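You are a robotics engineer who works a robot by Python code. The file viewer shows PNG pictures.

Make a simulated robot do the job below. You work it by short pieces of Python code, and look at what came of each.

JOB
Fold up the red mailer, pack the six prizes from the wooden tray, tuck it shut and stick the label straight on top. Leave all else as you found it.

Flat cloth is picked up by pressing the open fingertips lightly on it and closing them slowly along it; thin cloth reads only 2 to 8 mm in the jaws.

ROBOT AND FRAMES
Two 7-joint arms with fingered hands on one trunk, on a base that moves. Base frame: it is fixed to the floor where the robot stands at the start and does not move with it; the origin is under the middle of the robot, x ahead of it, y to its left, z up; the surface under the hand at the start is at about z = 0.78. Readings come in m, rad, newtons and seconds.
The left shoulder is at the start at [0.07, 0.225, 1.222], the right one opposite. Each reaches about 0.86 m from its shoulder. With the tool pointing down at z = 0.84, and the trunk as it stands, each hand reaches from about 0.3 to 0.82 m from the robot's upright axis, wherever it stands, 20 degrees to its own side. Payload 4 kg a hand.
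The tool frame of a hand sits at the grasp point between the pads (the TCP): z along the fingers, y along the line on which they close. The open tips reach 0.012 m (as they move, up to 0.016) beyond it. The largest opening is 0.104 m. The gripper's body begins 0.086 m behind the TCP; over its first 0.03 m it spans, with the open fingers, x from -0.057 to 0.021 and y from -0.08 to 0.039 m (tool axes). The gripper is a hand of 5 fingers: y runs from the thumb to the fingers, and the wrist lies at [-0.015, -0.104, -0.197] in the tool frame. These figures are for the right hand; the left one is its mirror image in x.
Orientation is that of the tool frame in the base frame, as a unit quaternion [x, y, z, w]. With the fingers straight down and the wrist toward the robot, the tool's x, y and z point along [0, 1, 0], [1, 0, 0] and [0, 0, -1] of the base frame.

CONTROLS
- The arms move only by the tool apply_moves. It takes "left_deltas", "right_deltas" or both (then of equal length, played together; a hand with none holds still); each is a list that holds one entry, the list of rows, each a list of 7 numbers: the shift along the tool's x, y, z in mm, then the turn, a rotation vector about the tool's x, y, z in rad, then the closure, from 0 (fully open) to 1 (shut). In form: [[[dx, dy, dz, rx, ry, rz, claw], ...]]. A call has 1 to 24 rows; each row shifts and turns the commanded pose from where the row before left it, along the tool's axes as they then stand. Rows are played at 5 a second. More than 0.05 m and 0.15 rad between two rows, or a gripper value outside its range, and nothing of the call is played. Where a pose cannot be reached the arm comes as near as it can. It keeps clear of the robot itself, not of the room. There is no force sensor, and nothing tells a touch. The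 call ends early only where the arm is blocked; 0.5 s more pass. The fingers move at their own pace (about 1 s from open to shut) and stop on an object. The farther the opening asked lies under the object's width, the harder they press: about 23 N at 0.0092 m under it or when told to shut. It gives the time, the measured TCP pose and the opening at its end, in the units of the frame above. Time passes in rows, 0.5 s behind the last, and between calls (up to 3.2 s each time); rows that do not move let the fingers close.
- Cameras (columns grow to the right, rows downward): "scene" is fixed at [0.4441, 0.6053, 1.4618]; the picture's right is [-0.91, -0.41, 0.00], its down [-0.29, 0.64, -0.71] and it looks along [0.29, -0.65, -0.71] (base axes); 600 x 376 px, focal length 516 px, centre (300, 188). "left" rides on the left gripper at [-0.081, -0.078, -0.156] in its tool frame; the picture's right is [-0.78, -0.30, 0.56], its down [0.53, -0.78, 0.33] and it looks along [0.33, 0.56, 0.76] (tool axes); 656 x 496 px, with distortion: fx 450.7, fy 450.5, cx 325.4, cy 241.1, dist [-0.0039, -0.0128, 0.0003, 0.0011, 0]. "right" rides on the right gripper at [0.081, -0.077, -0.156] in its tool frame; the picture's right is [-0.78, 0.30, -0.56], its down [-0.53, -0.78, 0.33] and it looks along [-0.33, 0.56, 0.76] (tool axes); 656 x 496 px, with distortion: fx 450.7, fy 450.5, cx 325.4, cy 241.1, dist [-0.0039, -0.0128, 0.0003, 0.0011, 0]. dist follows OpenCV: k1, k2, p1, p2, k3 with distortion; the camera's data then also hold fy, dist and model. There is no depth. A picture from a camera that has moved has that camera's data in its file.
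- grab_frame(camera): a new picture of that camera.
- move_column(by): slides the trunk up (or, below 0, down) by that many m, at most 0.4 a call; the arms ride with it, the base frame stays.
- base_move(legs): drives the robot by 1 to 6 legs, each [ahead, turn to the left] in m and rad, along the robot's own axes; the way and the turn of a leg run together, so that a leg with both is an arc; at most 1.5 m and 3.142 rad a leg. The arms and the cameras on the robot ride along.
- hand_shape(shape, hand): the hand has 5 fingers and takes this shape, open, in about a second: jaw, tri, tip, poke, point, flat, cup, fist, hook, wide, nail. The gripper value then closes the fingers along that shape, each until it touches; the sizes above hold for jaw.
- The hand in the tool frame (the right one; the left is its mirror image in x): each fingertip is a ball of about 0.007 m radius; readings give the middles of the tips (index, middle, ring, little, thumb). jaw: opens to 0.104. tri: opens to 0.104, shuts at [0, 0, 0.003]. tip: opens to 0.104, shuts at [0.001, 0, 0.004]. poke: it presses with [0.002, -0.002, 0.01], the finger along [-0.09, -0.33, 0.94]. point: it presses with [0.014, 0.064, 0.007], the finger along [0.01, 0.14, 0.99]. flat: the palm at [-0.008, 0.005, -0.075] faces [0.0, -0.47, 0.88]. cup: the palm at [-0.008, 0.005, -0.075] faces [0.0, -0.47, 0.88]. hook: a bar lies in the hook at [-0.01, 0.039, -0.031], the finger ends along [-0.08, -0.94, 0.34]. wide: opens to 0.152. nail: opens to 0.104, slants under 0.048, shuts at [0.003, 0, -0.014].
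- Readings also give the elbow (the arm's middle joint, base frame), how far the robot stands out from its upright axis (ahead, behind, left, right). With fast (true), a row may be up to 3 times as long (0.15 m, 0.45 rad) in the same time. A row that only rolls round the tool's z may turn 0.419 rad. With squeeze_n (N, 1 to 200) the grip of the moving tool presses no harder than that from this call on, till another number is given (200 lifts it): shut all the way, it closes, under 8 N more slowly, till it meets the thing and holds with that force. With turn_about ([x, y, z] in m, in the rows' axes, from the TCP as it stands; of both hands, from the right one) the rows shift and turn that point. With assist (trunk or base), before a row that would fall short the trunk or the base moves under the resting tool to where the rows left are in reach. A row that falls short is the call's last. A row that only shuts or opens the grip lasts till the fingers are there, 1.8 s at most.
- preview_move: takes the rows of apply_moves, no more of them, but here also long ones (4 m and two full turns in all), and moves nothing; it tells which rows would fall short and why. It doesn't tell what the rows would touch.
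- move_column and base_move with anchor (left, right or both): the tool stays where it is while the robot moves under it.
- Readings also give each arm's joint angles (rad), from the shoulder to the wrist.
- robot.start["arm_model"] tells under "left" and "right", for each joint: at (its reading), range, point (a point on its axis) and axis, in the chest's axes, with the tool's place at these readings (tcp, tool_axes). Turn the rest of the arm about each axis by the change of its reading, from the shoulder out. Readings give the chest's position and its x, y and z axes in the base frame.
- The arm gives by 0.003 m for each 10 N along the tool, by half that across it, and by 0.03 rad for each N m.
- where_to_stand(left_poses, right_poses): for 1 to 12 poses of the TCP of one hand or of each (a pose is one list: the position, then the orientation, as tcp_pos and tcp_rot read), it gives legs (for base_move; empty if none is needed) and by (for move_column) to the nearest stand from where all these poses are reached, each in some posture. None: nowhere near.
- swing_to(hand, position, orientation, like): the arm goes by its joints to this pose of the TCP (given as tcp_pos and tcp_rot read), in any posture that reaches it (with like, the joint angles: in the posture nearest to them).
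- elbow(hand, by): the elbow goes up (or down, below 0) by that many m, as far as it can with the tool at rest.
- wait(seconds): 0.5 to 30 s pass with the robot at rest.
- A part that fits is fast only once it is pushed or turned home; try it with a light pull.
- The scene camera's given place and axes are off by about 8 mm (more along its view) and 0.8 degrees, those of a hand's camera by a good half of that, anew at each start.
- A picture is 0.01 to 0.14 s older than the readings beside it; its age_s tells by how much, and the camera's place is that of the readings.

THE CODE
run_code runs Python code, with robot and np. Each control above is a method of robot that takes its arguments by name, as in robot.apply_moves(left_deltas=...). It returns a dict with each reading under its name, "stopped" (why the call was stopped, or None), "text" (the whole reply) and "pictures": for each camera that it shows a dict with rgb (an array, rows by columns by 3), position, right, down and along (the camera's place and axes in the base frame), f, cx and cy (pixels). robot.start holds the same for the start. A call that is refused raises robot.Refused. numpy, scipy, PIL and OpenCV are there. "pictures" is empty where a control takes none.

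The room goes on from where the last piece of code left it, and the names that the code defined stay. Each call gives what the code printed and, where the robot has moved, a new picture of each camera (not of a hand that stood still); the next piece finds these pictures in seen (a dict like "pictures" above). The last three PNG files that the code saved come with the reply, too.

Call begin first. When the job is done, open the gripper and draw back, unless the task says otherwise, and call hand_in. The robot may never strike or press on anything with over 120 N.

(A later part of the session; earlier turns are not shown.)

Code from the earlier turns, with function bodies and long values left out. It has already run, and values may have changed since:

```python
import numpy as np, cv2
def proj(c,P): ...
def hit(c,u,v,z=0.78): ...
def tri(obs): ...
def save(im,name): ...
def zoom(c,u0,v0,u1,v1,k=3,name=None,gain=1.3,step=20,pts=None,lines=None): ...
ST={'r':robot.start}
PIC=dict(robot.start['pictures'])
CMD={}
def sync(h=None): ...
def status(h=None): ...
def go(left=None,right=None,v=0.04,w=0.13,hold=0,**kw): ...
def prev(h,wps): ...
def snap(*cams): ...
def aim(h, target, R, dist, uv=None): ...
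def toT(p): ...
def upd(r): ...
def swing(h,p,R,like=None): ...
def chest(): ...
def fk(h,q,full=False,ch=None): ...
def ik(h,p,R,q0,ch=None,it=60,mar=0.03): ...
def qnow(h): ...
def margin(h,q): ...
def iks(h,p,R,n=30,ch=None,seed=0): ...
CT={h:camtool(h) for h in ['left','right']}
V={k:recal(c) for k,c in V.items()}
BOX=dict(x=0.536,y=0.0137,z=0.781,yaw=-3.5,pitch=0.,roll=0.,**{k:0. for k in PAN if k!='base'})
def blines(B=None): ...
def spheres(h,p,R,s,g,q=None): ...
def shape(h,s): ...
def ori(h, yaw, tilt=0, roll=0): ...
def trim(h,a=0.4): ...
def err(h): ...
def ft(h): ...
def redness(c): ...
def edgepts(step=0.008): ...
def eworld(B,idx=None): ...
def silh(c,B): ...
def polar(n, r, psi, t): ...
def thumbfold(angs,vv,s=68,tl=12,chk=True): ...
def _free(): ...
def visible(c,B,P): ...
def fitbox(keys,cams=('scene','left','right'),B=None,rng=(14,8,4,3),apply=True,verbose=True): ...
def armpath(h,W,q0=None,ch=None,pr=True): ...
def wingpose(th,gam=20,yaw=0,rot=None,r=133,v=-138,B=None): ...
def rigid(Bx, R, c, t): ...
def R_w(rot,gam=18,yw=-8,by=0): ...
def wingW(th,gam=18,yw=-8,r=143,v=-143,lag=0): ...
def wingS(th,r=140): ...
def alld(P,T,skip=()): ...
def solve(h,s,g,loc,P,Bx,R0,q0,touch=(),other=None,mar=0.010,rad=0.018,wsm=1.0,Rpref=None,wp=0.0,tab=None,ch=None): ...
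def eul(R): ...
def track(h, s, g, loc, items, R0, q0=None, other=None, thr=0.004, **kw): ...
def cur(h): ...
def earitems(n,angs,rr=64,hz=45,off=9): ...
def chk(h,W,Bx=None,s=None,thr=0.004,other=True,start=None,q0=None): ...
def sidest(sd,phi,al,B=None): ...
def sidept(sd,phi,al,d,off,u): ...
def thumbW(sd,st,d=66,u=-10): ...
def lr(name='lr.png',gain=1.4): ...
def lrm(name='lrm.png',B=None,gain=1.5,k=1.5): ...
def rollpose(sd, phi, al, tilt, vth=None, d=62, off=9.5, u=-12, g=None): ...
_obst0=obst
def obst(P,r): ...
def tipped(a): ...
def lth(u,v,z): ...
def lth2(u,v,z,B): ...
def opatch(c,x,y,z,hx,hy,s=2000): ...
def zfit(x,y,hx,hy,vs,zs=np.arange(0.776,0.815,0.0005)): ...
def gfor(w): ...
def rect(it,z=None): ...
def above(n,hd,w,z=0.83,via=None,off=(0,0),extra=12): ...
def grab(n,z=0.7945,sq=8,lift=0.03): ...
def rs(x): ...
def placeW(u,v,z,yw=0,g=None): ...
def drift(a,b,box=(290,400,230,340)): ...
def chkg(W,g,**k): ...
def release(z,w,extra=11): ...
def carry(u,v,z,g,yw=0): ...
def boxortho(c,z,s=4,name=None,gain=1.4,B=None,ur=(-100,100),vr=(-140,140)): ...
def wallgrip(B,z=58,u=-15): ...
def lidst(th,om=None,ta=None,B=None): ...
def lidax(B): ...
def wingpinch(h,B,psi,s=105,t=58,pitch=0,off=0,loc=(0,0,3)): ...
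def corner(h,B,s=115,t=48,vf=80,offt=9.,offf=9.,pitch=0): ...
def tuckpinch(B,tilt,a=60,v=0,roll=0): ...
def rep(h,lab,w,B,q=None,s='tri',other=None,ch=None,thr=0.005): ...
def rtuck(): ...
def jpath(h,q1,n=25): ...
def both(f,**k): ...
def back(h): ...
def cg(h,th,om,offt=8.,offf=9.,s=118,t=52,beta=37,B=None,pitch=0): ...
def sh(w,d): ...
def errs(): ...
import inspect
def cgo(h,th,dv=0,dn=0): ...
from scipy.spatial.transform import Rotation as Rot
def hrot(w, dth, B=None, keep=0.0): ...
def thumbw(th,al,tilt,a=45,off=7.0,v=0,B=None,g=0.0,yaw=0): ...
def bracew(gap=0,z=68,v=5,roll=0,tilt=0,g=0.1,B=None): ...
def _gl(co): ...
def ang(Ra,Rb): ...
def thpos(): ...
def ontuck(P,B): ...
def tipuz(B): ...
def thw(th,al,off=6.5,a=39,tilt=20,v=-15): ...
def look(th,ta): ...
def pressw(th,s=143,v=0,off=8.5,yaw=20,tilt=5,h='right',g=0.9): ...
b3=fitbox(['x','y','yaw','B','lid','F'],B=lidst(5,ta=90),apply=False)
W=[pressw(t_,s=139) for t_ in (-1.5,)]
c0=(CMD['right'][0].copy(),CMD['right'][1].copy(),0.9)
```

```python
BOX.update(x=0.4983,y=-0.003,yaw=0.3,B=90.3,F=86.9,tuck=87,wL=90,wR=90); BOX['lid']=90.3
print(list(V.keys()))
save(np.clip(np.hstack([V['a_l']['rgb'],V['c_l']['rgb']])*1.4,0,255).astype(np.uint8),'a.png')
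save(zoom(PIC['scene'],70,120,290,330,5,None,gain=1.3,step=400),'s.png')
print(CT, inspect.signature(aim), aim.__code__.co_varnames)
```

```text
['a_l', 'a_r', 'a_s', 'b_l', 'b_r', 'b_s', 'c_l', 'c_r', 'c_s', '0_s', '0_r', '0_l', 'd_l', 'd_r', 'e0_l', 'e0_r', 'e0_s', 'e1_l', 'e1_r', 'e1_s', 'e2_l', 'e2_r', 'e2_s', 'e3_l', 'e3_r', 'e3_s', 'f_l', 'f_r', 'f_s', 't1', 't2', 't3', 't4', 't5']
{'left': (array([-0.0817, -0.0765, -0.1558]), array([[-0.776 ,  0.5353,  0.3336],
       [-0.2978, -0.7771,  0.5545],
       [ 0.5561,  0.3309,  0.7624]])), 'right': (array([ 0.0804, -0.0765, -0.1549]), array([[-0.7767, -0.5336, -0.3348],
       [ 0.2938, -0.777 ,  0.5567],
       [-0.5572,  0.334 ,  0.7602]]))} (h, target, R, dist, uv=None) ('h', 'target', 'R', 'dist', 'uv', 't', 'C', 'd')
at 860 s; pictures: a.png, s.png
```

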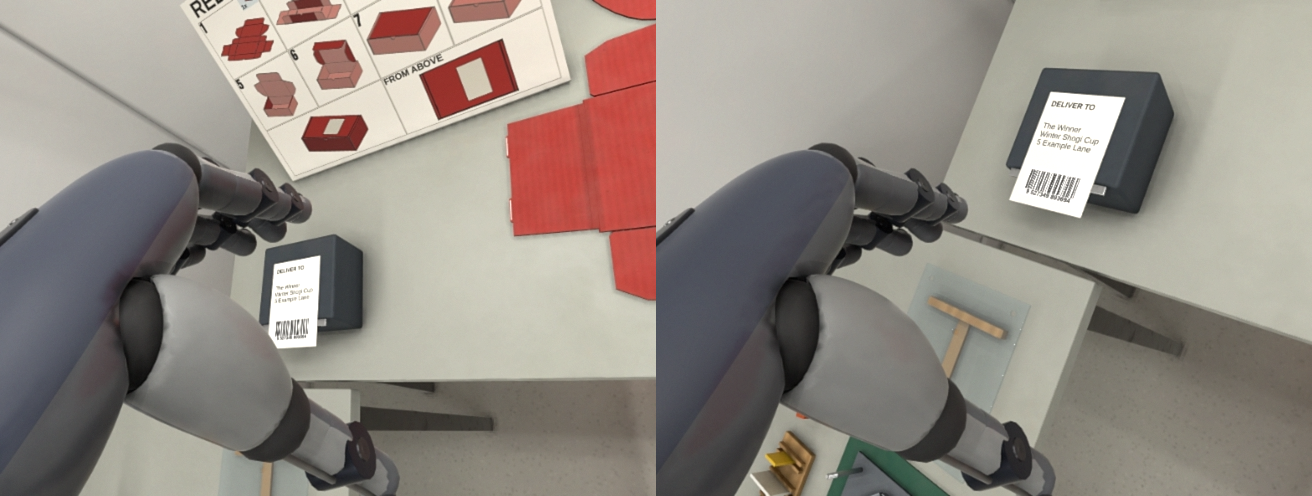

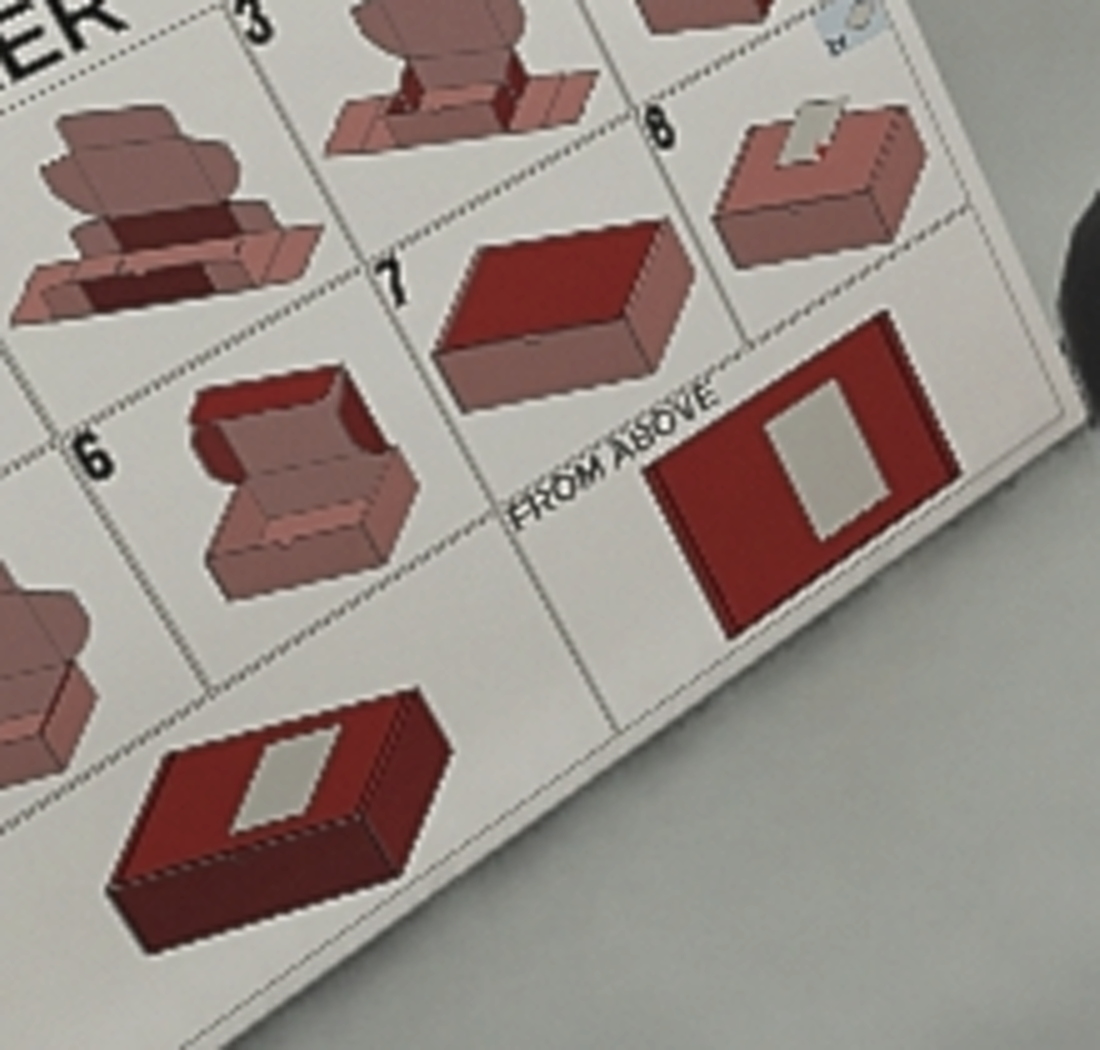

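```python
WR=[(np.array([0.47,-0.08,0.96]),ori('right',40,5),0.9),(np.array([0.47,-0.24,0.97]),ori('right',60,5),0.9)]
print(prev('right',WR)); go(right=WR,v=0.03)
# where is the panel
print(hit(PIC['scene'],232,215,0.83),hit(PIC['scene'],232,215,0.80))
for yw,tl in ((0,20),(10,30),(-10,25),(20,20)):
    R_=ori('left',yw,tl)
    p_=aim('left',np.array([0.68,0.33,0.83]),R_,0.33,uv=(440,150))
    print(yw,tl,p_); rep('left','',(p_,R_,0.1),BOX,s='tip')
```

```text
every row is in reach
right fingertips at the last pose, as now bent (base frame): [[0.375, -0.316, 0.967], [0.385, -0.33, 0.967], [0.375, -0.357, 1.025], [0.381, -0.367, 1.031], [0.36, -0.337, 0.966]]
[0.6706 0.3399 0.83  ] [0.6948 0.3254 0.8   ]
0 20 [0.5278 0.4029 0.8883]
l  [0.528 0.403 0.888] g0.10 m0.48  [-0.1  0.8  0.2  2.   0.7 -1.   0.2] [] room 80 
10 30 [0.5097 0.374  0.861 ]
l  [0.51  0.374 0.861] g0.10 m0.34  [-0.2  0.6  0.1  2.2  0.1 -0.8  0.6] [] room 44 
-10 25 [0.5383 0.429  0.8748]
l  [0.538 0.429 0.875] g0.10 m0.65  [-0.2  1.1  0.1  1.9  1.  -0.5  0.1] [] room 60 
20 20 [0.512  0.3464 0.8883]
l  [0.512 0.346 0.888] g0.10 m0.27  [ 0.   0.4  0.1  2.2  0.  -1.4  0.5] [] room 80
at 862 s; pictures: scene, right
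```

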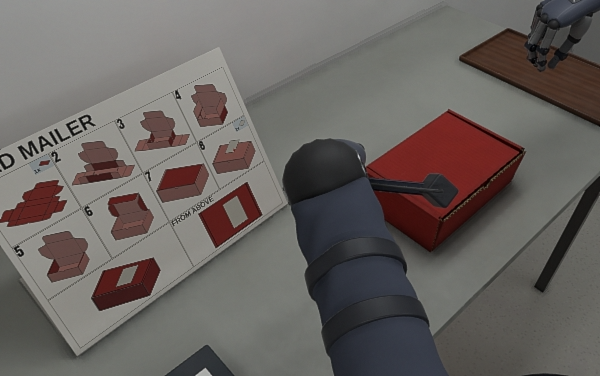

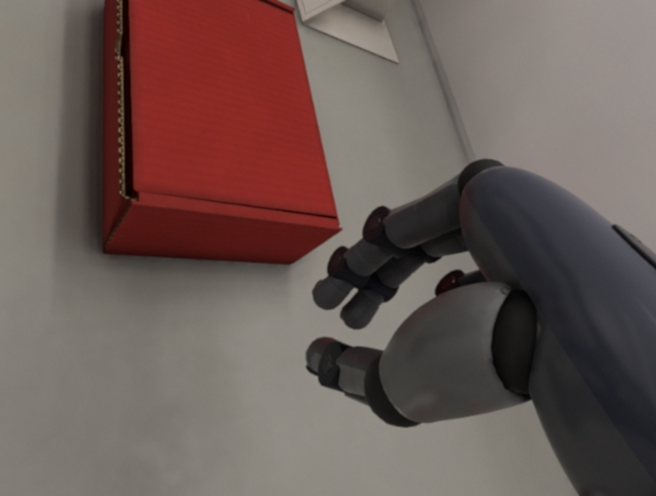

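```python
R_=ori('left',0,12)
p_=aim('left',np.array([0.69,0.34,0.85]),R_,0.36,uv=(440,170))
w_=(p_,R_,0.1); print(p_)
print(prev('left',[w_])); chk('left',[w_],BOX,'tip'); rep('left','',w_,BOX,s='tip')
go(left=[w_],v=0.03,hold=2)
snap('left'); V['bd']=PIC['left']
save(zoom(PIC['left'],200,0,656,400,2.5,None,gain=1.4,step=40),'l.png')
```

```text
[0.5332 0.4038 0.9576]
every row is in reach
left fingertips at the last pose, as now bent (base frame): [[0.735, 0.212, 0.964], [0.678, 0.247, 1.001], [0.68, 0.264, 1.008], [0.682, 0.275, 1.015], [0.638, 0.254, 0.942]]
chk left margin 0.45 ikerr 0.000 {}
l  [0.533 0.404 0.958] g0.10 m0.50  [-0.5  1.7  0.3  2.   1.  -0.7  0.9] [] room 126
at 865 s; pictures: scene, left, l.png
```

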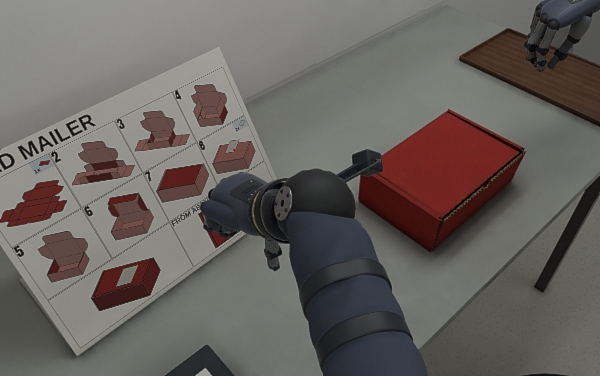

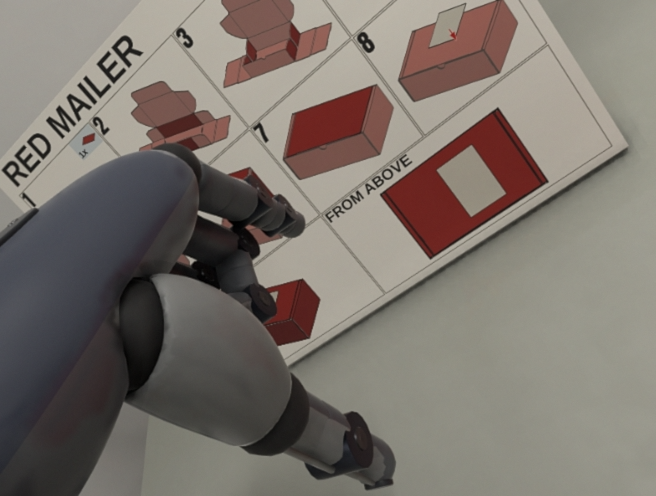

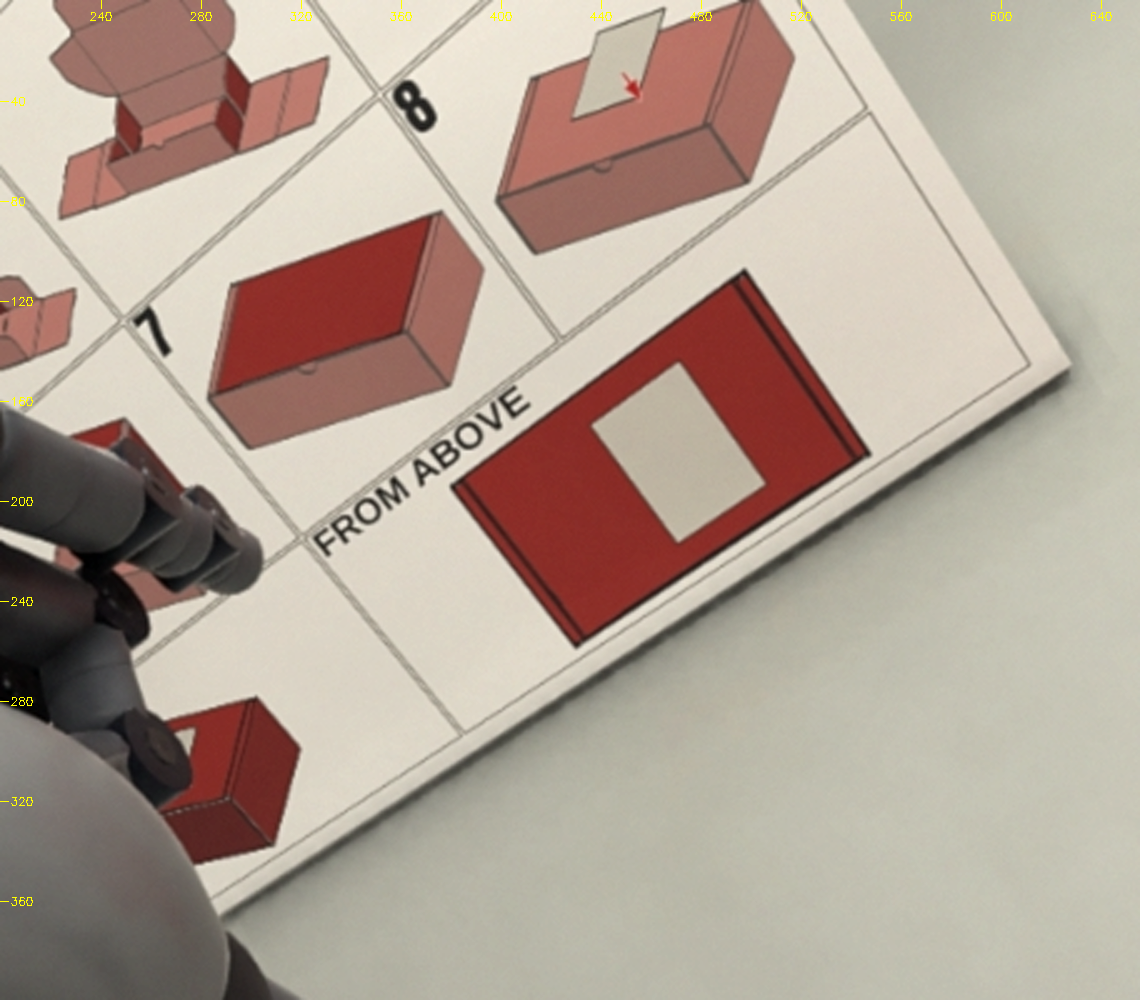

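```python
import cv2
src=np.array([[451,486],[745,270],[871,455],[577,648]],float)
dst=np.array([[83.5,127],[83.5,-127],[-83.5,-127],[-83.5,127]],float)
Hm=cv2.getPerspectiveTransform(src.astype('f4'),dst.astype('f4'))
L_=cv2.perspectiveTransform(np.array([[[591,425],[680,362],[767,483],[679,545]]],float),Hm)[0]
print(np.round(L_,1),L_.mean(0))
# views of dispenser
for yw,tl,uv,d_ in ((0,25,(470,200),0.26),(30,35,(470,200),0.26),(-30,40,(470,200),0.25),(0,60,(470,220),0.25)):
    R_=ori('left',yw,tl)
    p_=aim('left',np.array([0.39,0.572,0.85]),R_,d_,uv=uv)
    print(yw,tl,p_); rep('left','',(p_,R_,0.1),BOX,s='tip')
print(chest()); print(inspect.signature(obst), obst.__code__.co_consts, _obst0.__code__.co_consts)
```

```text
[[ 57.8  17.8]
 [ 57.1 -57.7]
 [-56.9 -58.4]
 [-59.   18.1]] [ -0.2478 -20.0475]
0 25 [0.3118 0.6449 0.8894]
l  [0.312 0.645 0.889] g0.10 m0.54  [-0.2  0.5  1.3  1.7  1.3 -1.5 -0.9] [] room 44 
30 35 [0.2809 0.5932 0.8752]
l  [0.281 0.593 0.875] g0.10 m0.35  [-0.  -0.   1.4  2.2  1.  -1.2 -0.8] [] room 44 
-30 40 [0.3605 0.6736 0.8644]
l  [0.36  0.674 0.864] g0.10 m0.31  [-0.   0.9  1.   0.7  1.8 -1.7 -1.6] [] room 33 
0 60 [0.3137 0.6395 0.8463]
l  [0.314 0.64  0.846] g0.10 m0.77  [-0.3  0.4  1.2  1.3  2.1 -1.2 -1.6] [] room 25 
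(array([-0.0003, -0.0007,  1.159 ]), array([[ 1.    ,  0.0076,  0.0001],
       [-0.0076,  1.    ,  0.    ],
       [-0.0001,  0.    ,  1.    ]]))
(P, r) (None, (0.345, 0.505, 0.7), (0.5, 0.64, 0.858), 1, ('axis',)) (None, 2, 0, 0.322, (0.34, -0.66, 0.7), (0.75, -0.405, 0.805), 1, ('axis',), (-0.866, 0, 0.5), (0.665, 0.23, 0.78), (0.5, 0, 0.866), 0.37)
at 865 s; pictures: none, as the robot has not moved
```

```python
cands=[(0,15,(470,200),0.33,0.85),(35,25,(470,200),0.33,0.85),(55,45,(450,230),0.30,0.85),(70,50,(450,230),0.30,0.85),(45,60,(450,230),0.30,0.85),(60,62,(430,250),0.30,0.85),(20,60,(430,250),0.30,0.85)]
WV=[]
for yw,tl,uv,d_,z_ in cands:
    R_=ori('left',yw,tl)
    p_=aim('left',np.array([0.39,0.572,z_]),R_,d_,uv=uv)
    WV.append((p_,R_,0.1))
    print(yw,tl,'cam',np.round(p_+R_@CT['left'][0],3)); rep('left','',(p_,R_,0.1),BOX,s='tip')
```

```text
0 15 cam [0.156 0.561 1.082]
l  [0.27  0.642 0.952] g0.10 m0.40  [-0.4  0.7  1.4  1.8  1.4 -1.6 -0.7] [] room 100 
35 25 cam [0.175 0.407 1.038]
l  [0.238 0.552 0.929] g0.10 m0.07  [-0.2  0.1  1.4  2.4  0.8 -1.5 -0.4] [] room 105 
55 45 cam [0.251 0.32  0.935]
l  [0.278 0.502 0.879] g0.10 m0.05  [-1.1  0.7  0.3  2.5 -0.9 -1.4  1.8] [] room 57 
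70 50 cam [0.319 0.287 0.91 ]
l  [0.3   0.473 0.868] g0.10 m0.17  [-0.6  0.4 -0.   2.3 -1.2 -1.6  1.5] [] room 38 
45 60 cam [0.201 0.339 0.858]
l  [0.265 0.52  0.847] g0.10 m0.31  [-0.8 -0.1  0.6  2.2 -2.  -0.4  2.4] [] room 60 
60 62 cam [0.283 0.292 0.852]
l  [0.299 0.483 0.846] g0.10 m0.35  [-0.7  0.2  0.2  2.2 -1.6 -1.1  1.8] [] room 26 
20 60 cam [0.128 0.426 0.862]
l  [0.263 0.562 0.851] g0.10 m0.27  [-0.3 -0.1  1.3  1.9  1.9 -0.9 -1.5] [] room 59
at 865 s; pictures: none, as the robot has not moved
```

```python
print(tri([(V['a_l'],358.5,390),(V['c_l'],447,283)]))
for nm,a_,c_ in (('far-l',(274,260),(394,92)),('far-r',(320,256),(469,97)),('near-r',(316,347),(425,218)),('near-l',(268,349),(353,200))):
    print(nm,tri([(V['a_l'],)+a_,(V['c_l'],)+c_]))
print([ (j['range']) for j in robot.start['arm_model']['left']['joints']] if 'joints' in robot.start['arm_model']['left'] else robot.start['arm_model']['left'])
save(np.hstack([zoom(V['a_l'],240,220,400,420,4,None,gain=1.3,step=20),zoom(V['c_l'],330,60,530,310,3.2,None,gain=1.3,step=20)]),'a.png')
```

```text
(array([0.3104, 0.5273, 0.7608]), [array([-0.1, -1.4]), array([-0.5,  1.6])])
far-l (array([0.4795, 0.6253, 0.8339]), [array([0.9, 1.4]), array([-0.5, -2.3])])
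far-r (array([0.4663, 0.533 , 0.8538]), [array([-0.3, -0.4]), array([0.1, 0.7])])
near-r (array([0.3508, 0.531 , 0.856 ]), [array([-0.1, -0.5]), array([-0.1,  0.6])])
near-l (array([0.3537, 0.6156, 0.8441]), [array([0., 0.]), array([ 0., -0.])])
{'at': [0.39287, 0.13526, -0.41853, 2.27015, 0.0192, -1.98461, 0.44611], 'range': [[-1.15192, 2.96706], [-0.40143, 2.56563], [-2.56563, 2.56563], [0.03491, 2.51327], [-2.86234, 2.86234], [-2.00713, 2.00713], [-3.00197, 3.00197]], 'point': [[0.0698, 0.1552, 0.0001], [0.0698, 0.2252, 0.0], [0.1074, 0.2385, -0.0906], [0.2123, 0.2615, -0.296], [0.2707, 0.2193, -0.225], [0.3588, 0.136, -0.0525], [0.3919, 0.136, -0.0965]], 'axis': [[0.0, -1.0, 0.0001], [0.9238, 0.0, 0.3829], [-0.3794, -0.1347, 0.9154], [-0.3283, -0.9054, -0.2693], [-0.4177, 0.3949, -0.8183], [-0.3445, -0.9022, -0.2595], [-0.6017, 0.0, 0.7987]], 'slides': [False, False, False, False, False, False, False], 'tcp': [0.4632, 0.121, -0.2498], 'tool_axes': [[-0.0001, 1.0, -0.0001], [1.0, 0.0001, -0.0001], [-0.0001, -0.0001, -1.0]]}
at 865 s; pictures: a.png
```

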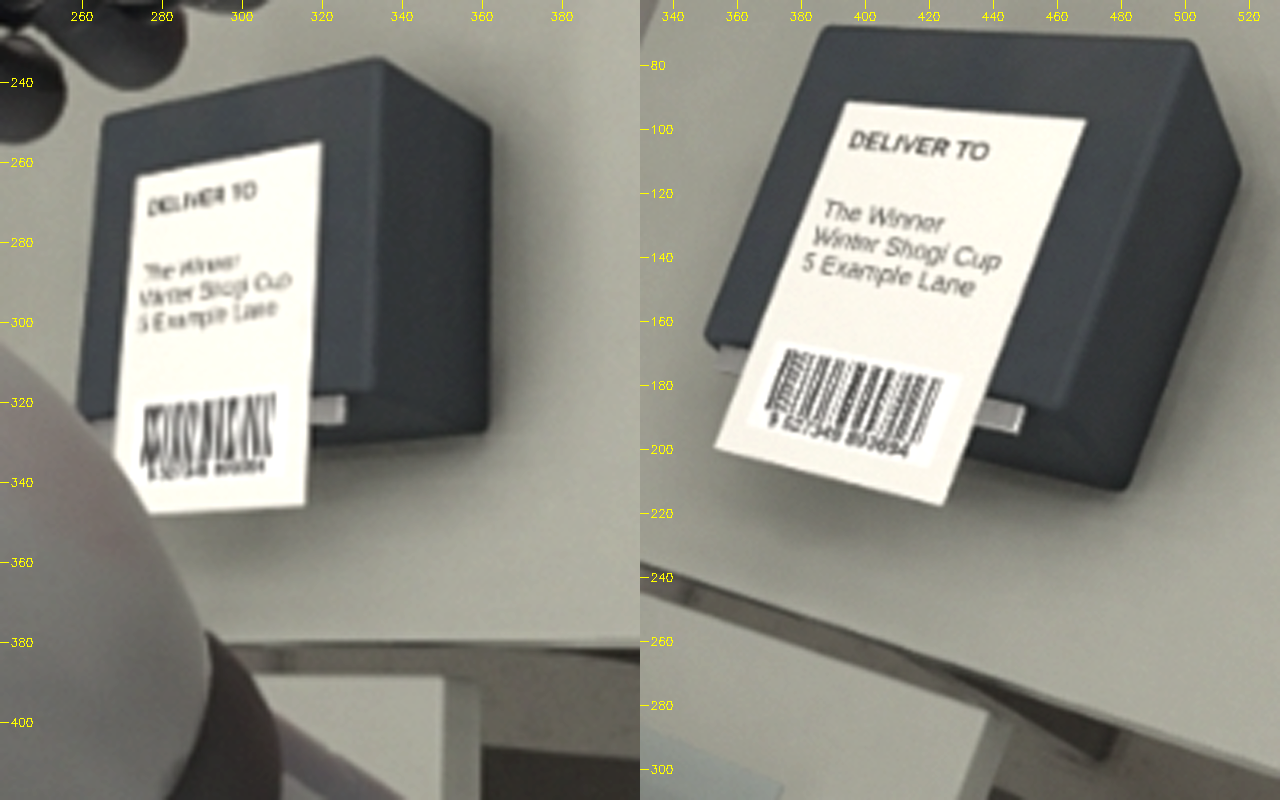

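```python
print(tri([(V['a_l'],351,389),(V['c_l'],440.5,282)]))
w1=(np.array([0.42,0.50,0.99]),ori('left',0,12),0.1)
w2=(np.array([0.31,0.60,0.975]),ori('left',0,5),0.1)
print(prev('left',[w1,w2])); chk('left',[w1,w2],BOX,'tip')
go(left=[w1,w2],v=0.03,hold=2)
snap('left'); V['L1']=PIC['left']
save(zoom(PIC['left'],0,0,656,496,2,None,gain=1.2,step=40),'l.png')
```

```text
(array([0.3089, 0.5268, 0.7806]), [array([-0. , -0.4]), array([-0.1,  0.4])])
every row is in reach
left fingertips at the last pose, as now bent (base frame): [[0.611, 0.481, 0.973], [0.558, 0.514, 1.018], [0.56, 0.531, 1.026], [0.563, 0.541, 1.032], [0.511, 0.525, 0.964]]
chk left margin 0.09 ikerr 0.000 {}
at 867 s; pictures: scene, left, l.png
```

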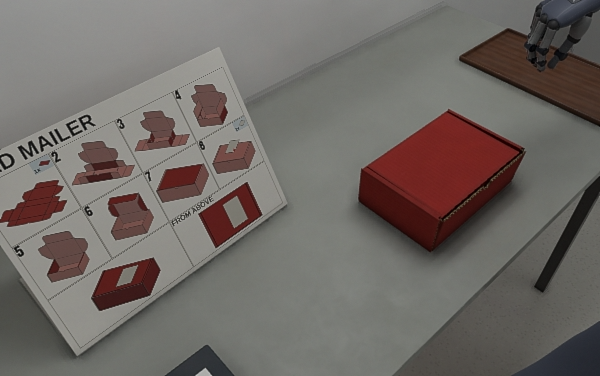

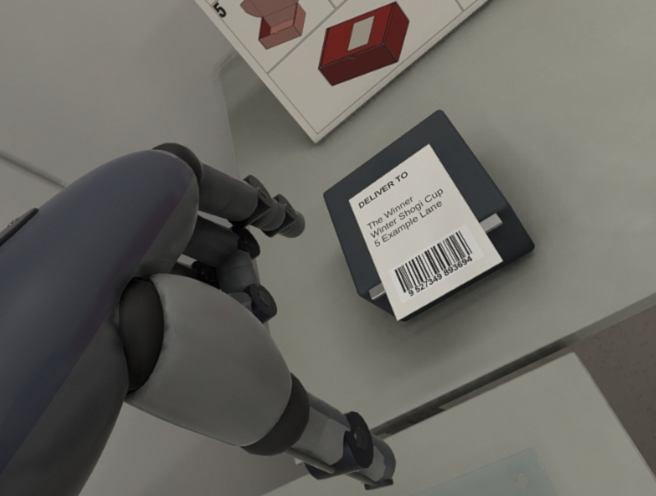

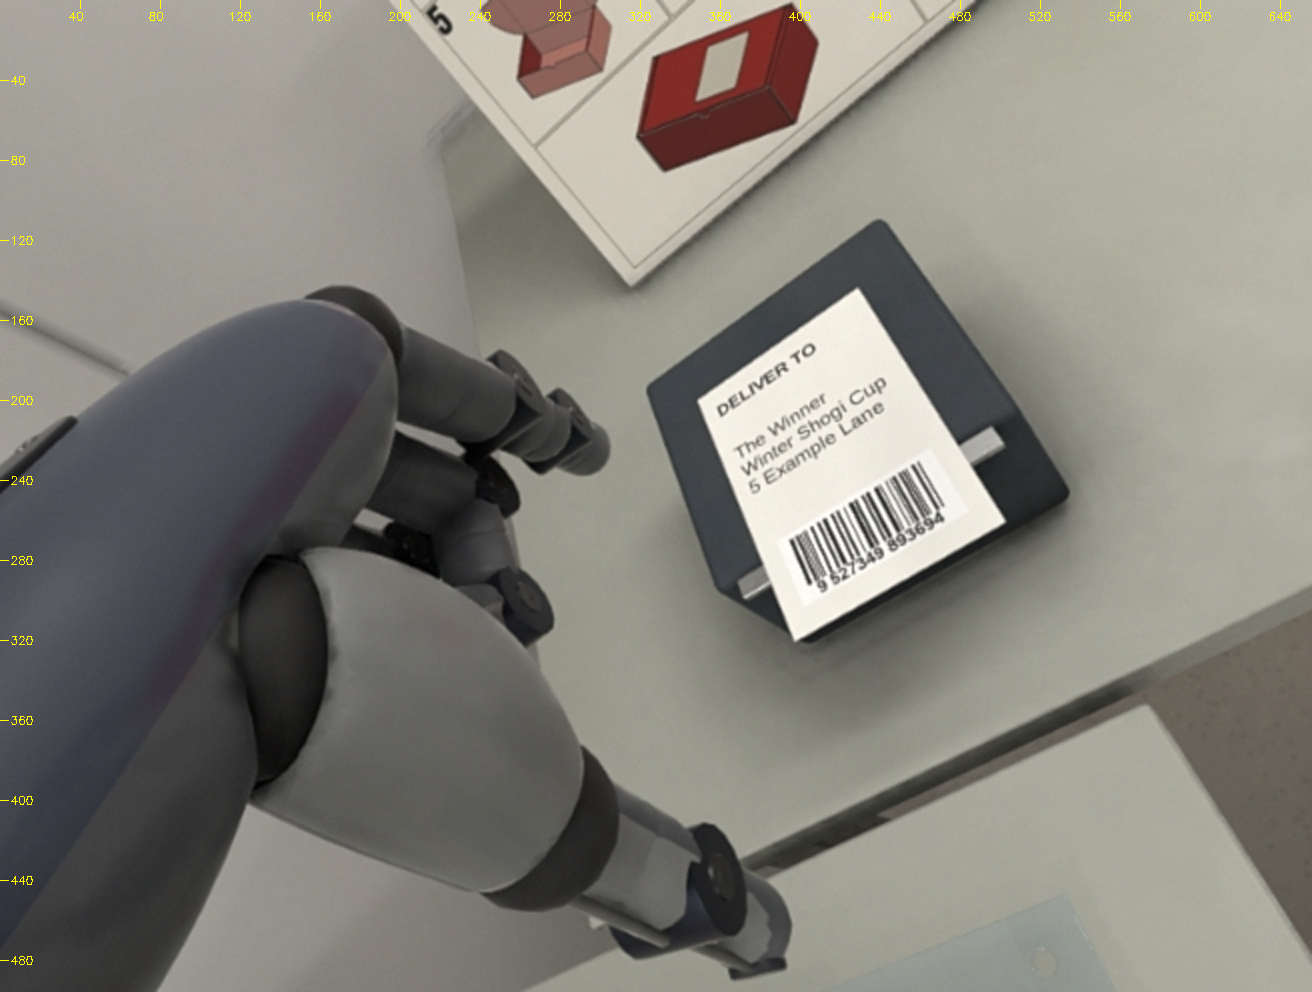

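```python
LC={}
for nm,a_,c_,l_ in (('fl',(273.8,264),(394.5,91.5),(348.5,199.5)),('fr',(320.3,255.3),(469.5,97.2),(429,144)),('nr',(316,346),(425,217.7),(502.5,260.5)),('nl',None,(353.2,199.7),(397.5,320.5)),('bar',(326,325),(448,194.8),(502,222))):
    o=[(V['c_l'],)+c_,(V['L1'],)+l_]+([(V['a_l'],)+a_] if a_ else [])
    r_=tri(o); LC[nm]=r_[0]; print(nm,r_)
print(hit(V['L1'],573,352,0.78),hit(V['L1'],655,488,0.78),hit(V['L1'],533,448,0.78),hit(V['L1'],534,247,0.78),hit(V['L1'],402,321,0.78))
_obst1=obst
def obst(P,r):
    P=np.asarray(P); lo=np.array([-0.8,0.527,0.70]);hi=np.array([0.309,1.3,0.785])
    d=np.linalg.norm(np.maximum(np.maximum(lo-P,P-hi),0),axis=1)-r
    return np.minimum(_obst1(P,r),d)
def lori(h,yaw,pitch=0,up=True,roll=0):
    # fingers along heading yaw, nose down by pitch; up=True: thumb under
    z=np.array([np.cos(np.radians(yaw))*np.cos(np.radians(pitch)),np.sin(np.radians(yaw))*np.cos(np.radians(pitch)),-np.sin(np.radians(pitch))])
    y=np.array([0,0,1.0 if up else -1.0]); y=y-z*(y@z); y/=np.linalg.norm(y)
    return np.stack([np.cross(y,z),y,z],1)
for up in (False,True):
  for yw in (-45,-30,-15,0,15,30,45,60):
    R_=lori('left',yw,0,up)
    qs=iks('left',np.array([0.362,0.57,0.855]),R_,n=25)
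    Rb=Rot.from_rotvec([0,np.radians(22),0]).as_matrix()@R_
    qb=iks('left',np.array([0.452,-0.023,0.905]),Rb,n=25)
    print(up,yw,[(round(margin('left',q_),2),np.round(q_,1).tolist()) for q_ in qs[:1]],[(round(margin('left',q_),2),np.round(q_,1).tolist()) for q_ in qb[:1]])
```

```text
fl (array([0.4654, 0.607 , 0.8573]), [array([ 0.4, -0.4]), array([0.4, 0.4]), array([-0.3,  0.1])])
fr (array([0.4664, 0.532 , 0.8551]), [array([ 0.4, -0.2]), array([0.7, 0.5]), array([-0.5, -0.2])])
nr (array([0.3522, 0.5319, 0.8553]), [array([-0.2, -0.5]), array([1.9, 1.1]), array([-0.3, -0.5])])
nl (array([0.3515, 0.6068, 0.8575]), [array([-0.2, -0.5]), array([0.7, 0.3])])
bar (array([0.3766, 0.5201, 0.8534]), [array([-0. , -0.2]), array([1.3, 0.8]), array([-0.4, -0.5])])
[0.3096 0.5292 0.78  ] [0.227  0.5316 0.78  ] [0.2675 0.5812 0.78  ] [0.3888 0.5115 0.78  ] [0.3891 0.6298 0.78  ]
False -45 [(np.float64(0.61), [-0.0, 1.8, -1.1, 1.3, 0.4, 1.1, -2.4])] [(np.float64(0.29), [0.6, 0.5, -0.9, 2.2, 0.8, -1.4, -2.5])]
False -30 [(np.float64(0.54), [-0.6, 0.7, 0.9, 1.5, 1.8, -1.3, 1.9])] [(np.float64(0.27), [0.6, 0.4, -1.0, 2.2, 0.5, -1.6, -2.3])]
False -15 [(np.float64(0.68), [0.4, 1.9, -1.5, 1.7, -2.2, -0.6, 0.4])] [(np.float64(0.33), [1.4, 0.3, -1.7, 2.2, 0.7, -1.5, -1.5])]
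False 0 [(np.float64(0.58), [-0.4, 0.3, 1.0, 1.9, 1.2, -1.2, 2.4])] [(np.float64(0.45), [1.7, 0.1, -2.0, 2.1, 1.0, -1.4, -1.0])]
False 15 [(np.float64(0.44), [-0.3, 0.1, 1.0, 2.1, 0.8, -1.2, 2.6])] [(np.float64(0.36), [1.7, -0.0, -1.9, 1.9, 1.2, -1.6, -0.9])]
False 30 [(np.float64(0.34), [-0.7, 0.5, 0.7, 2.2, 0.4, -0.8, -2.7])] [(np.float64(0.25), [1.6, -0.2, -1.9, 1.7, 1.3, -1.8, -0.9])]
False 45 [(np.float64(0.3), [-0.7, 0.7, 0.5, 2.2, 0.0, -1.1, -2.0])] [(np.float64(0.13), [1.6, -0.3, -1.9, 1.4, 1.4, -1.9, -0.8])]
False 60 [(np.float64(0.33), [-0.7, 1.3, 0.1, 2.2, 0.1, -1.4, -1.2])] [(np.float64(0.04), [1.5, -0.4, -2.0, 1.2, 1.5, -2.0, -0.8])]
True -45 [] [(np.float64(0.54), [0.1, 0.5, -0.9, 2.0, 1.2, 0.5, -0.5])]
True -30 [(np.float64(0.14), [-0.1, 0.8, 0.1, 0.6, 0.2, 1.9, 1.0])] [(np.float64(0.48), [-0.1, 0.3, -0.7, 2.0, 1.3, 0.4, -1.0])]
True -15 [(np.float64(0.48), [-0.3, 0.6, 0.5, 0.9, 0.1, 1.5, 0.9])] [(np.float64(0.49), [-0.2, 0.2, -0.8, 2.0, -1.8, -0.6, 1.7])]
True 0 [(np.float64(0.73), [-0.3, 0.4, 0.7, 1.2, -0.1, 1.3, 0.8])] [(np.float64(0.57), [0.1, 0.2, -1.1, 1.9, -1.6, -1.1, 1.5])]
True 15 [(np.float64(0.7), [-0.4, 0.3, 0.7, 1.4, 0.1, 1.1, 0.5])] [(np.float64(0.48), [0.2, 0.1, -1.2, 1.8, -1.6, -1.4, 1.3])]
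True 30 [(np.float64(0.68), [-0.5, 0.3, 0.5, 1.5, 0.5, 1.0, 0.0])] [(np.float64(0.32), [0.3, -0.0, -1.3, 1.6, -1.7, -1.7, 1.2])]
True 45 [(np.float64(0.66), [-0.4, 0.3, 0.4, 1.6, 0.8, 1.0, -0.4])] [(np.float64(0.18), [0.2, -0.2, -1.1, 1.4, -1.8, -1.8, 1.1])]
True 60 [(np.float64(0.74), [-0.4, 0.4, 0.2, 1.6, 1.1, 1.3, -0.8])] [(np.float64(0.05), [0.3, -0.4, -1.1, 1.1, -1.9, -2.0, 1.0])]
at 867 s; pictures: none, as the robot has not moved
```

```python
CH0=chest()
def pitchR(R_,deg): return Rot.from_rotvec([0,np.radians(deg),0]).as_matrix()@R_
def carrypath(yw,xm=0.50,zm=0.94):
    R_=lori('left',yw,0,False)
    return [(np.array([0.358,0.57,0.856]),R_),(np.array([0.34,0.57,0.90]),R_),(np.array([0.42,0.45,zm]),R_),(np.array([xm,0.25,zm]),R_),(np.array([xm-0.02,0.1,zm]),pitchR(R_,8)),(np.array([0.452,-0.023,0.94]),pitchR(R_,20)),(np.array([0.452,-0.023,0.90]),pitchR(R_,20)),(np.array([0.40,-0.023,0.90]),pitchR(R_,20))]
def follow(h,W,q,ch,n=6):
    mm=9;em=0;Q=[]
    for a_,b_ in zip(W[:-1],W[1:]):
        for t_ in np.linspace(0,1,n)[1:]:
            p_=a_[0]*(1-t_)+b_[0]*t_; R_=a_[1]@Rot.from_rotvec(Rot.from_matrix(a_[1].T@b_[1]).as_rotvec()*t_).as_matrix()
            q,e=ik(h,p_,R_,q,ch); mm=min(mm,margin(h,q)); em=max(em,e)
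        Q.append(np.round(q,1))
    return mm,em,Q
for dz in (0,0.08,0.16):
  ch=(CH0[0]+np.array([0,0,dz]),CH0[1])
  for yw in (-30,-15,0):
    W=carrypath(yw)
    qs=iks('left',W[0][0],W[0][1],n=30,ch=ch)
    res=[]
    for q_ in qs[:8]:
        mm,em,Q=follow('left',W,q_,ch); res.append((em>1e-3,-round(mm,2),np.round(q_,1).tolist(),Q[-2].tolist()))
    res.sort()
    print(dz,yw,len(qs)); [print('   ',r_) for r_ in res[:2]]
```

```text
0 -30 27
    (np.False_, np.float64(-0.1), [0.1, 1.8, -1.3, 1.5, -2.5, -0.8, 0.6], [0.8, 0.5, -1.2, 2.2, -2.6, 1.5, 1.1])
    (np.True_, np.float64(-0.03), [-0.7, 2.0, -0.9, 1.5, -2.0, -1.1, 0.4], [-1.1, 2.5, 0.8, 2.4, 0.8, -0.6, -1.4])
0 -15 22
    (np.False_, np.float64(-0.06), [1.4, 2.0, -2.2, 1.8, -0.0, 0.4, -1.9], [0.8, 0.3, -1.2, 2.2, 0.4, -1.8, -1.9])
    (np.False_, np.float64(-0.03), [0.4, 1.9, -1.5, 1.8, -2.2, -0.6, 0.4], [0.7, 0.2, -1.1, 2.2, -2.8, 1.8, 1.1])
0 0 22
    (np.True_, np.float64(-0.03), [-0.7, 0.5, 0.9, 1.9, 1.3, -0.9, 2.5], [-0.1, -0.4, -0.5, 2.3, -0.5, -1.7, 3.0])
    (np.True_, np.float64(-0.03), [-0.7, 2.1, -0.9, 1.9, -1.3, -1.0, 0.1], [-1.1, 2.5, 1.0, 2.4, 1.0, -1.0, -1.3])
0.08 -30 26
    (np.False_, np.float64(-0.03), [-0.7, 0.8, 0.6, 1.3, -1.1, 1.1, -1.5], [0.4, 0.4, -1.0, 2.1, -2.8, 1.4, 0.7])
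    (np.False_, np.float64(-0.03), [-0.6, 0.7, 0.7, 1.3, 1.9, -1.2, 1.6], [-0.1, -0.3, -0.4, 2.1, -0.1, -1.5, 3.0])
0.08 -15 27
    (np.False_, np.float64(-0.2), [0.2, 1.7, -1.5, 1.6, -2.0, -0.7, 0.3], [0.6, 0.3, -1.2, 2.1, 0.2, -1.6, -2.0])
    (np.True_, np.float64(-0.03), [-0.7, 0.6, 0.7, 1.6, 1.7, -0.9, 1.9], [-0.2, -0.4, -0.4, 2.1, -0.3, -1.4, 3.0])
0.08 0 25
    (np.False_, np.float64(-0.14), [1.0, 1.7, -2.2, 1.7, -1.6, -0.5, -0.1], [0.9, 0.2, -1.6, 2.0, 0.3, -1.7, -1.5])
    (np.False_, np.float64(-0.08), [0.3, 1.7, -1.6, 1.7, -1.5, -0.6, -0.1], [0.6, 0.2, -1.3, 2.0, 0.1, -1.8, -1.8])
0.16 -30 28
    (np.False_, np.float64(-0.04), [-0.3, 0.6, 0.8, 1.1, 1.6, -1.3, 1.4], [-0.2, -0.3, -0.3, 1.9, -0.0, -1.2, 2.8])
    (np.False_, np.float64(-0.03), [-0.5, 0.8, 0.4, 1.1, 2.1, -1.0, 1.3], [-0.2, -0.2, -0.4, 1.9, 0.0, -1.2, 3.0])
0.16 -15 27
    (np.False_, np.float64(-0.39), [-0.2, 1.4, -1.0, 1.3, -2.2, -0.7, 0.3], [0.4, 0.3, -1.2, 1.9, 0.0, -1.4, -2.1])
    (np.False_, np.float64(-0.39), [0.2, 1.4, -1.5, 1.3, -2.0, -0.7, 0.3], [0.6, 0.4, -1.5, 1.9, 0.1, -1.3, -1.8])
0.16 0 25
    (np.False_, np.float64(-0.31), [-0.3, 1.4, -0.9, 1.5, -1.6, -0.6, -0.1], [0.3, 0.1, -1.1, 1.8, -0.2, -1.6, -2.0])
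    (np.False_, np.float64(-0.3), [0.2, 1.5, -1.6, 1.5, -1.5, -0.7, -0.1], [0.6, 0.2, -1.4, 1.8, 0.1, -1.6, -1.7])
at 867 s; pictures: none, as the robot has not moved
```

```python
r_=robot.move_column(by=0.16); upd(r_); sync(); print(r_['stopped'],chest()); status()
shape('left','tri')
RLb=lori('left',-15,0,False)
pA=np.array([0.40,0.52,1.06])
q0=np.array([0.1,1.4,-1.4,1.3,-2.0,-0.7,0.3])
q1,e=ik('left',np.array([0.358,0.57,0.856]),RLb,q0); print(np.round(q1,2),e)
for t_ in np.linspace(0,1,6)[1:]:
    q1,e=ik('left',np.array([0.358,0.57,0.856])*(1-t_)+pA*t_,RLb,q1)
print(np.round(q1,2),e,margin('left',q1))
print(jpath('left',q1))
```

```text
None (array([ 0.0008, -0.0002,  1.3191]), array([[ 0.9999,  0.0075,  0.0003],
       [-0.0075,  0.9999,  0.0003],
       [-0.0003, -0.0002,  1.    ]]))
left p=[0.3124 0.6001 1.1308] gap=0.0945 q=[-0.02  2.44 -1.2   1.88  0.97  0.61  1.02] err(mm)=[0. 0. 0.] ang=0.000
right p=[ 0.471  -0.2378  1.1303] gap=0.0086 q=[ 1.2   1.27 -1.15  2.01  1.78 -0.99 -0.4 ] err(mm)=[0. 0. 0.] ang=0.000
[ 0.1   1.43 -1.41  1.31 -2.06 -0.72  0.29] 1.543290264759373e-06
[ 0.19  2.   -1.25  1.96 -1.93 -0.47  0.3 ] 3.341164458968985e-05 0.5533325899218302
(406, 122)
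at 871 s; pictures: scene, right, left
```

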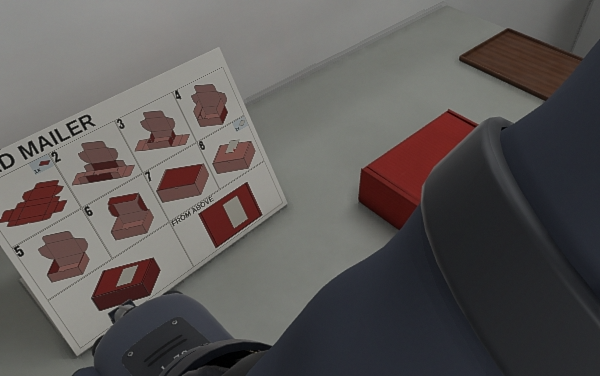

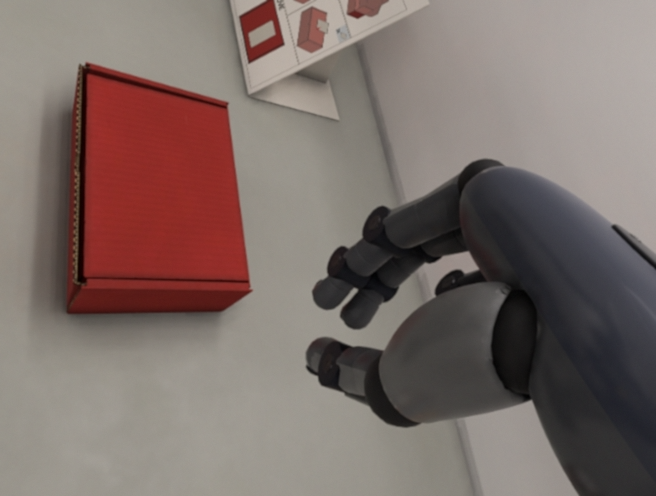

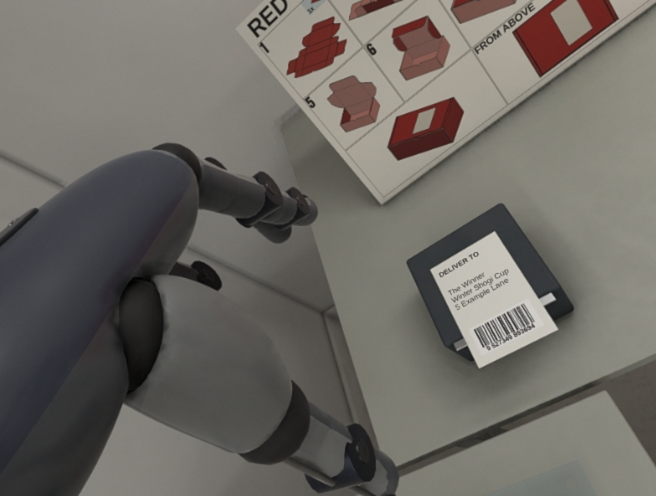

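```python
print([k for k in ST['r'] if 'elbow' in k], toT(ST['r']['left_elbow']) if 'left_elbow' in ST['r'] else '')
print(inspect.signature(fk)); o=fk('left',qnow('left')); print(type(o),len(o))
qa=np.array(qnow('left'))
for t_ in np.linspace(0,1,7):
    q_=qa*(1-t_)+q1*t_; o=fk('left',q_); S=spheres('left',o[0],o[1],'tri',0.75,q_)
    print(np.round(o[0],3),'cam d',round(float((np.linalg.norm(S[0]-PIC['scene']['position'],axis=1)-S[1]).min()),3),'zmin',round(float((S[0][:,2]-S[1]).min()),3),'ymax',round(float((S[0][:,1]+S[1]).max()),3))
```

```text
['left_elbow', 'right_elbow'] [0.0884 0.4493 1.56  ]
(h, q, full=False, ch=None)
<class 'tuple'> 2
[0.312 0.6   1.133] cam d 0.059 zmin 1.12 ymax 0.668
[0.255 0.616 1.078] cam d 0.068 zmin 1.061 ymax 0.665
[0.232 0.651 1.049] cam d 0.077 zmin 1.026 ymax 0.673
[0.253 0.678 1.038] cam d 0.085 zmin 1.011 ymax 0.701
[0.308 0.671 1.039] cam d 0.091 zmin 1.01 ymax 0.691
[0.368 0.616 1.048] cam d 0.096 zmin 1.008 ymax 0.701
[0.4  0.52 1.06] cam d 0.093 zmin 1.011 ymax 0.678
at 871 s; pictures: none, as the robot has not moved
```

```python
swing('left',pA,RLb,like=q1)
status('left')
pre=(np.array([0.315,0.58,0.90]),RLb,0.7)
Wp=[(np.array([0.33,0.57,0.97]),RLb,0.7),pre]
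print(prev('left',Wp)); chk('left',Wp,BOX,'tri')
rep('left','',pre,BOX,q=qnow('left'))
print(prev('left',Wp+[(w_[0],w_[1],0.7) for w_ in carrypath(-15)]))
snap('left')
```

```text
left p=[0.4003 0.5187 1.0596] gap=0.0984 q=[ 0.16  2.   -1.23  1.96 -1.91 -0.49  0.28] err(mm)=[0. 0. 0.] ang=0.000
every row is in reach
left fingertips at the last pose, as now bent (base frame): [[0.564, 0.489, 0.845], [0.554, 0.475, 0.842], [0.498, 0.5, 0.908], [0.486, 0.496, 0.909], [0.558, 0.484, 0.96]]
chk left margin 0.58 ikerr 0.000 {}
l  [0.315 0.58  0.9  ] g0.70 m0.88  [ 0.1  1.6 -1.6  1.5 -2.  -0.8  0.2] [] room 24 
every row is in reach
left fingertips at the last pose, as now bent (base frame): [[0.381, -0.09, 0.847], [0.37, -0.103, 0.846], [0.338, -0.089, 0.929], [0.327, -0.093, 0.933], [0.411, -0.111, 0.956]]
at 875 s; pictures: scene, left
```

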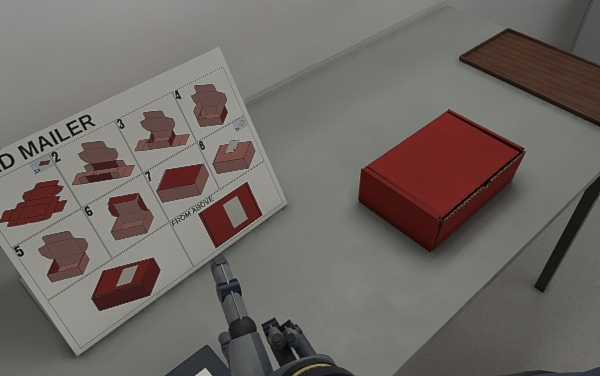

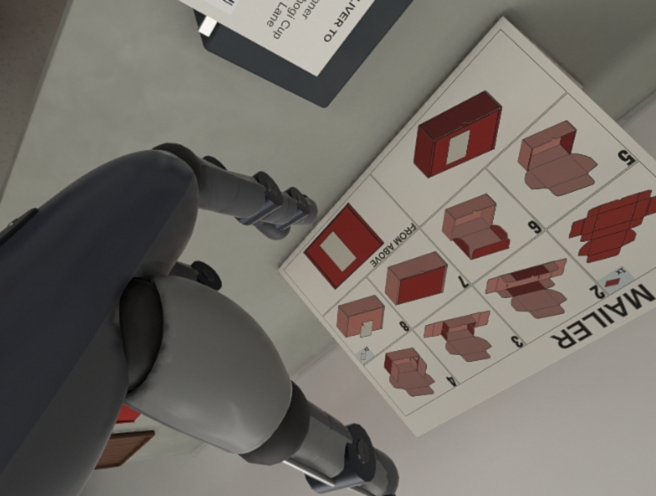

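```python
print(hit(V['c_l'],347,335,0.80),hit(V['c_l'],272,300,0.80))
go(left=[(pA,RLb,0.7)],hold=3)
go(left=Wp,v=0.025,hold=1)
pre2=(np.array([0.322,0.579,0.858]),RLb,0.72)
rep('left','',pre2,BOX,q=qnow('left'))
go(left=[pre2],v=0.01,hold=2)
status('left'); print(ft('left'))
snap('left','scene'); V['L2']=PIC['left']
c=PIC['left']
print({k:np.round(proj(c,P_),1) for k,P_ in LC.items()})
save(zoom(c,100,100,656,496,2.2,None,gain=1.2,step=40,pts=[LC[k] for k in LC]),'l.png')
```

```text
[0.2259 0.5924 0.8   ] [0.2253 0.7007 0.8   ]
l  [0.322 0.579 0.858] g0.72 m0.85  [ 0.   1.5 -1.5  1.3 -2.  -0.8  0.3] [] room 10 
left p=[0.3214 0.5802 0.8591] gap=0.0276 q=[ 0.04  1.46 -1.45  1.3  -2.03 -0.83  0.27] err(mm)=[-0.6  1.2  1.1] ang=0.009
[[ -7.3  21.5   3.9]
 [  9.4  21.9   4.2]
 [ 25.4  -7.2 -54.9]
 [ 36.5  -8.2 -61.8]
 [  0.1 -23.4   3.8]]
{'fl': array([[533.9, 308.6]]), 'fr': array([[437.8, 363.6]]), 'nr': array([[308.6, 362.8]]), 'nl': array([[414.7, 286.3]]), 'bar': array([[328.4, 369.5]])}
at 881 s; pictures: scene, left, l.png
```

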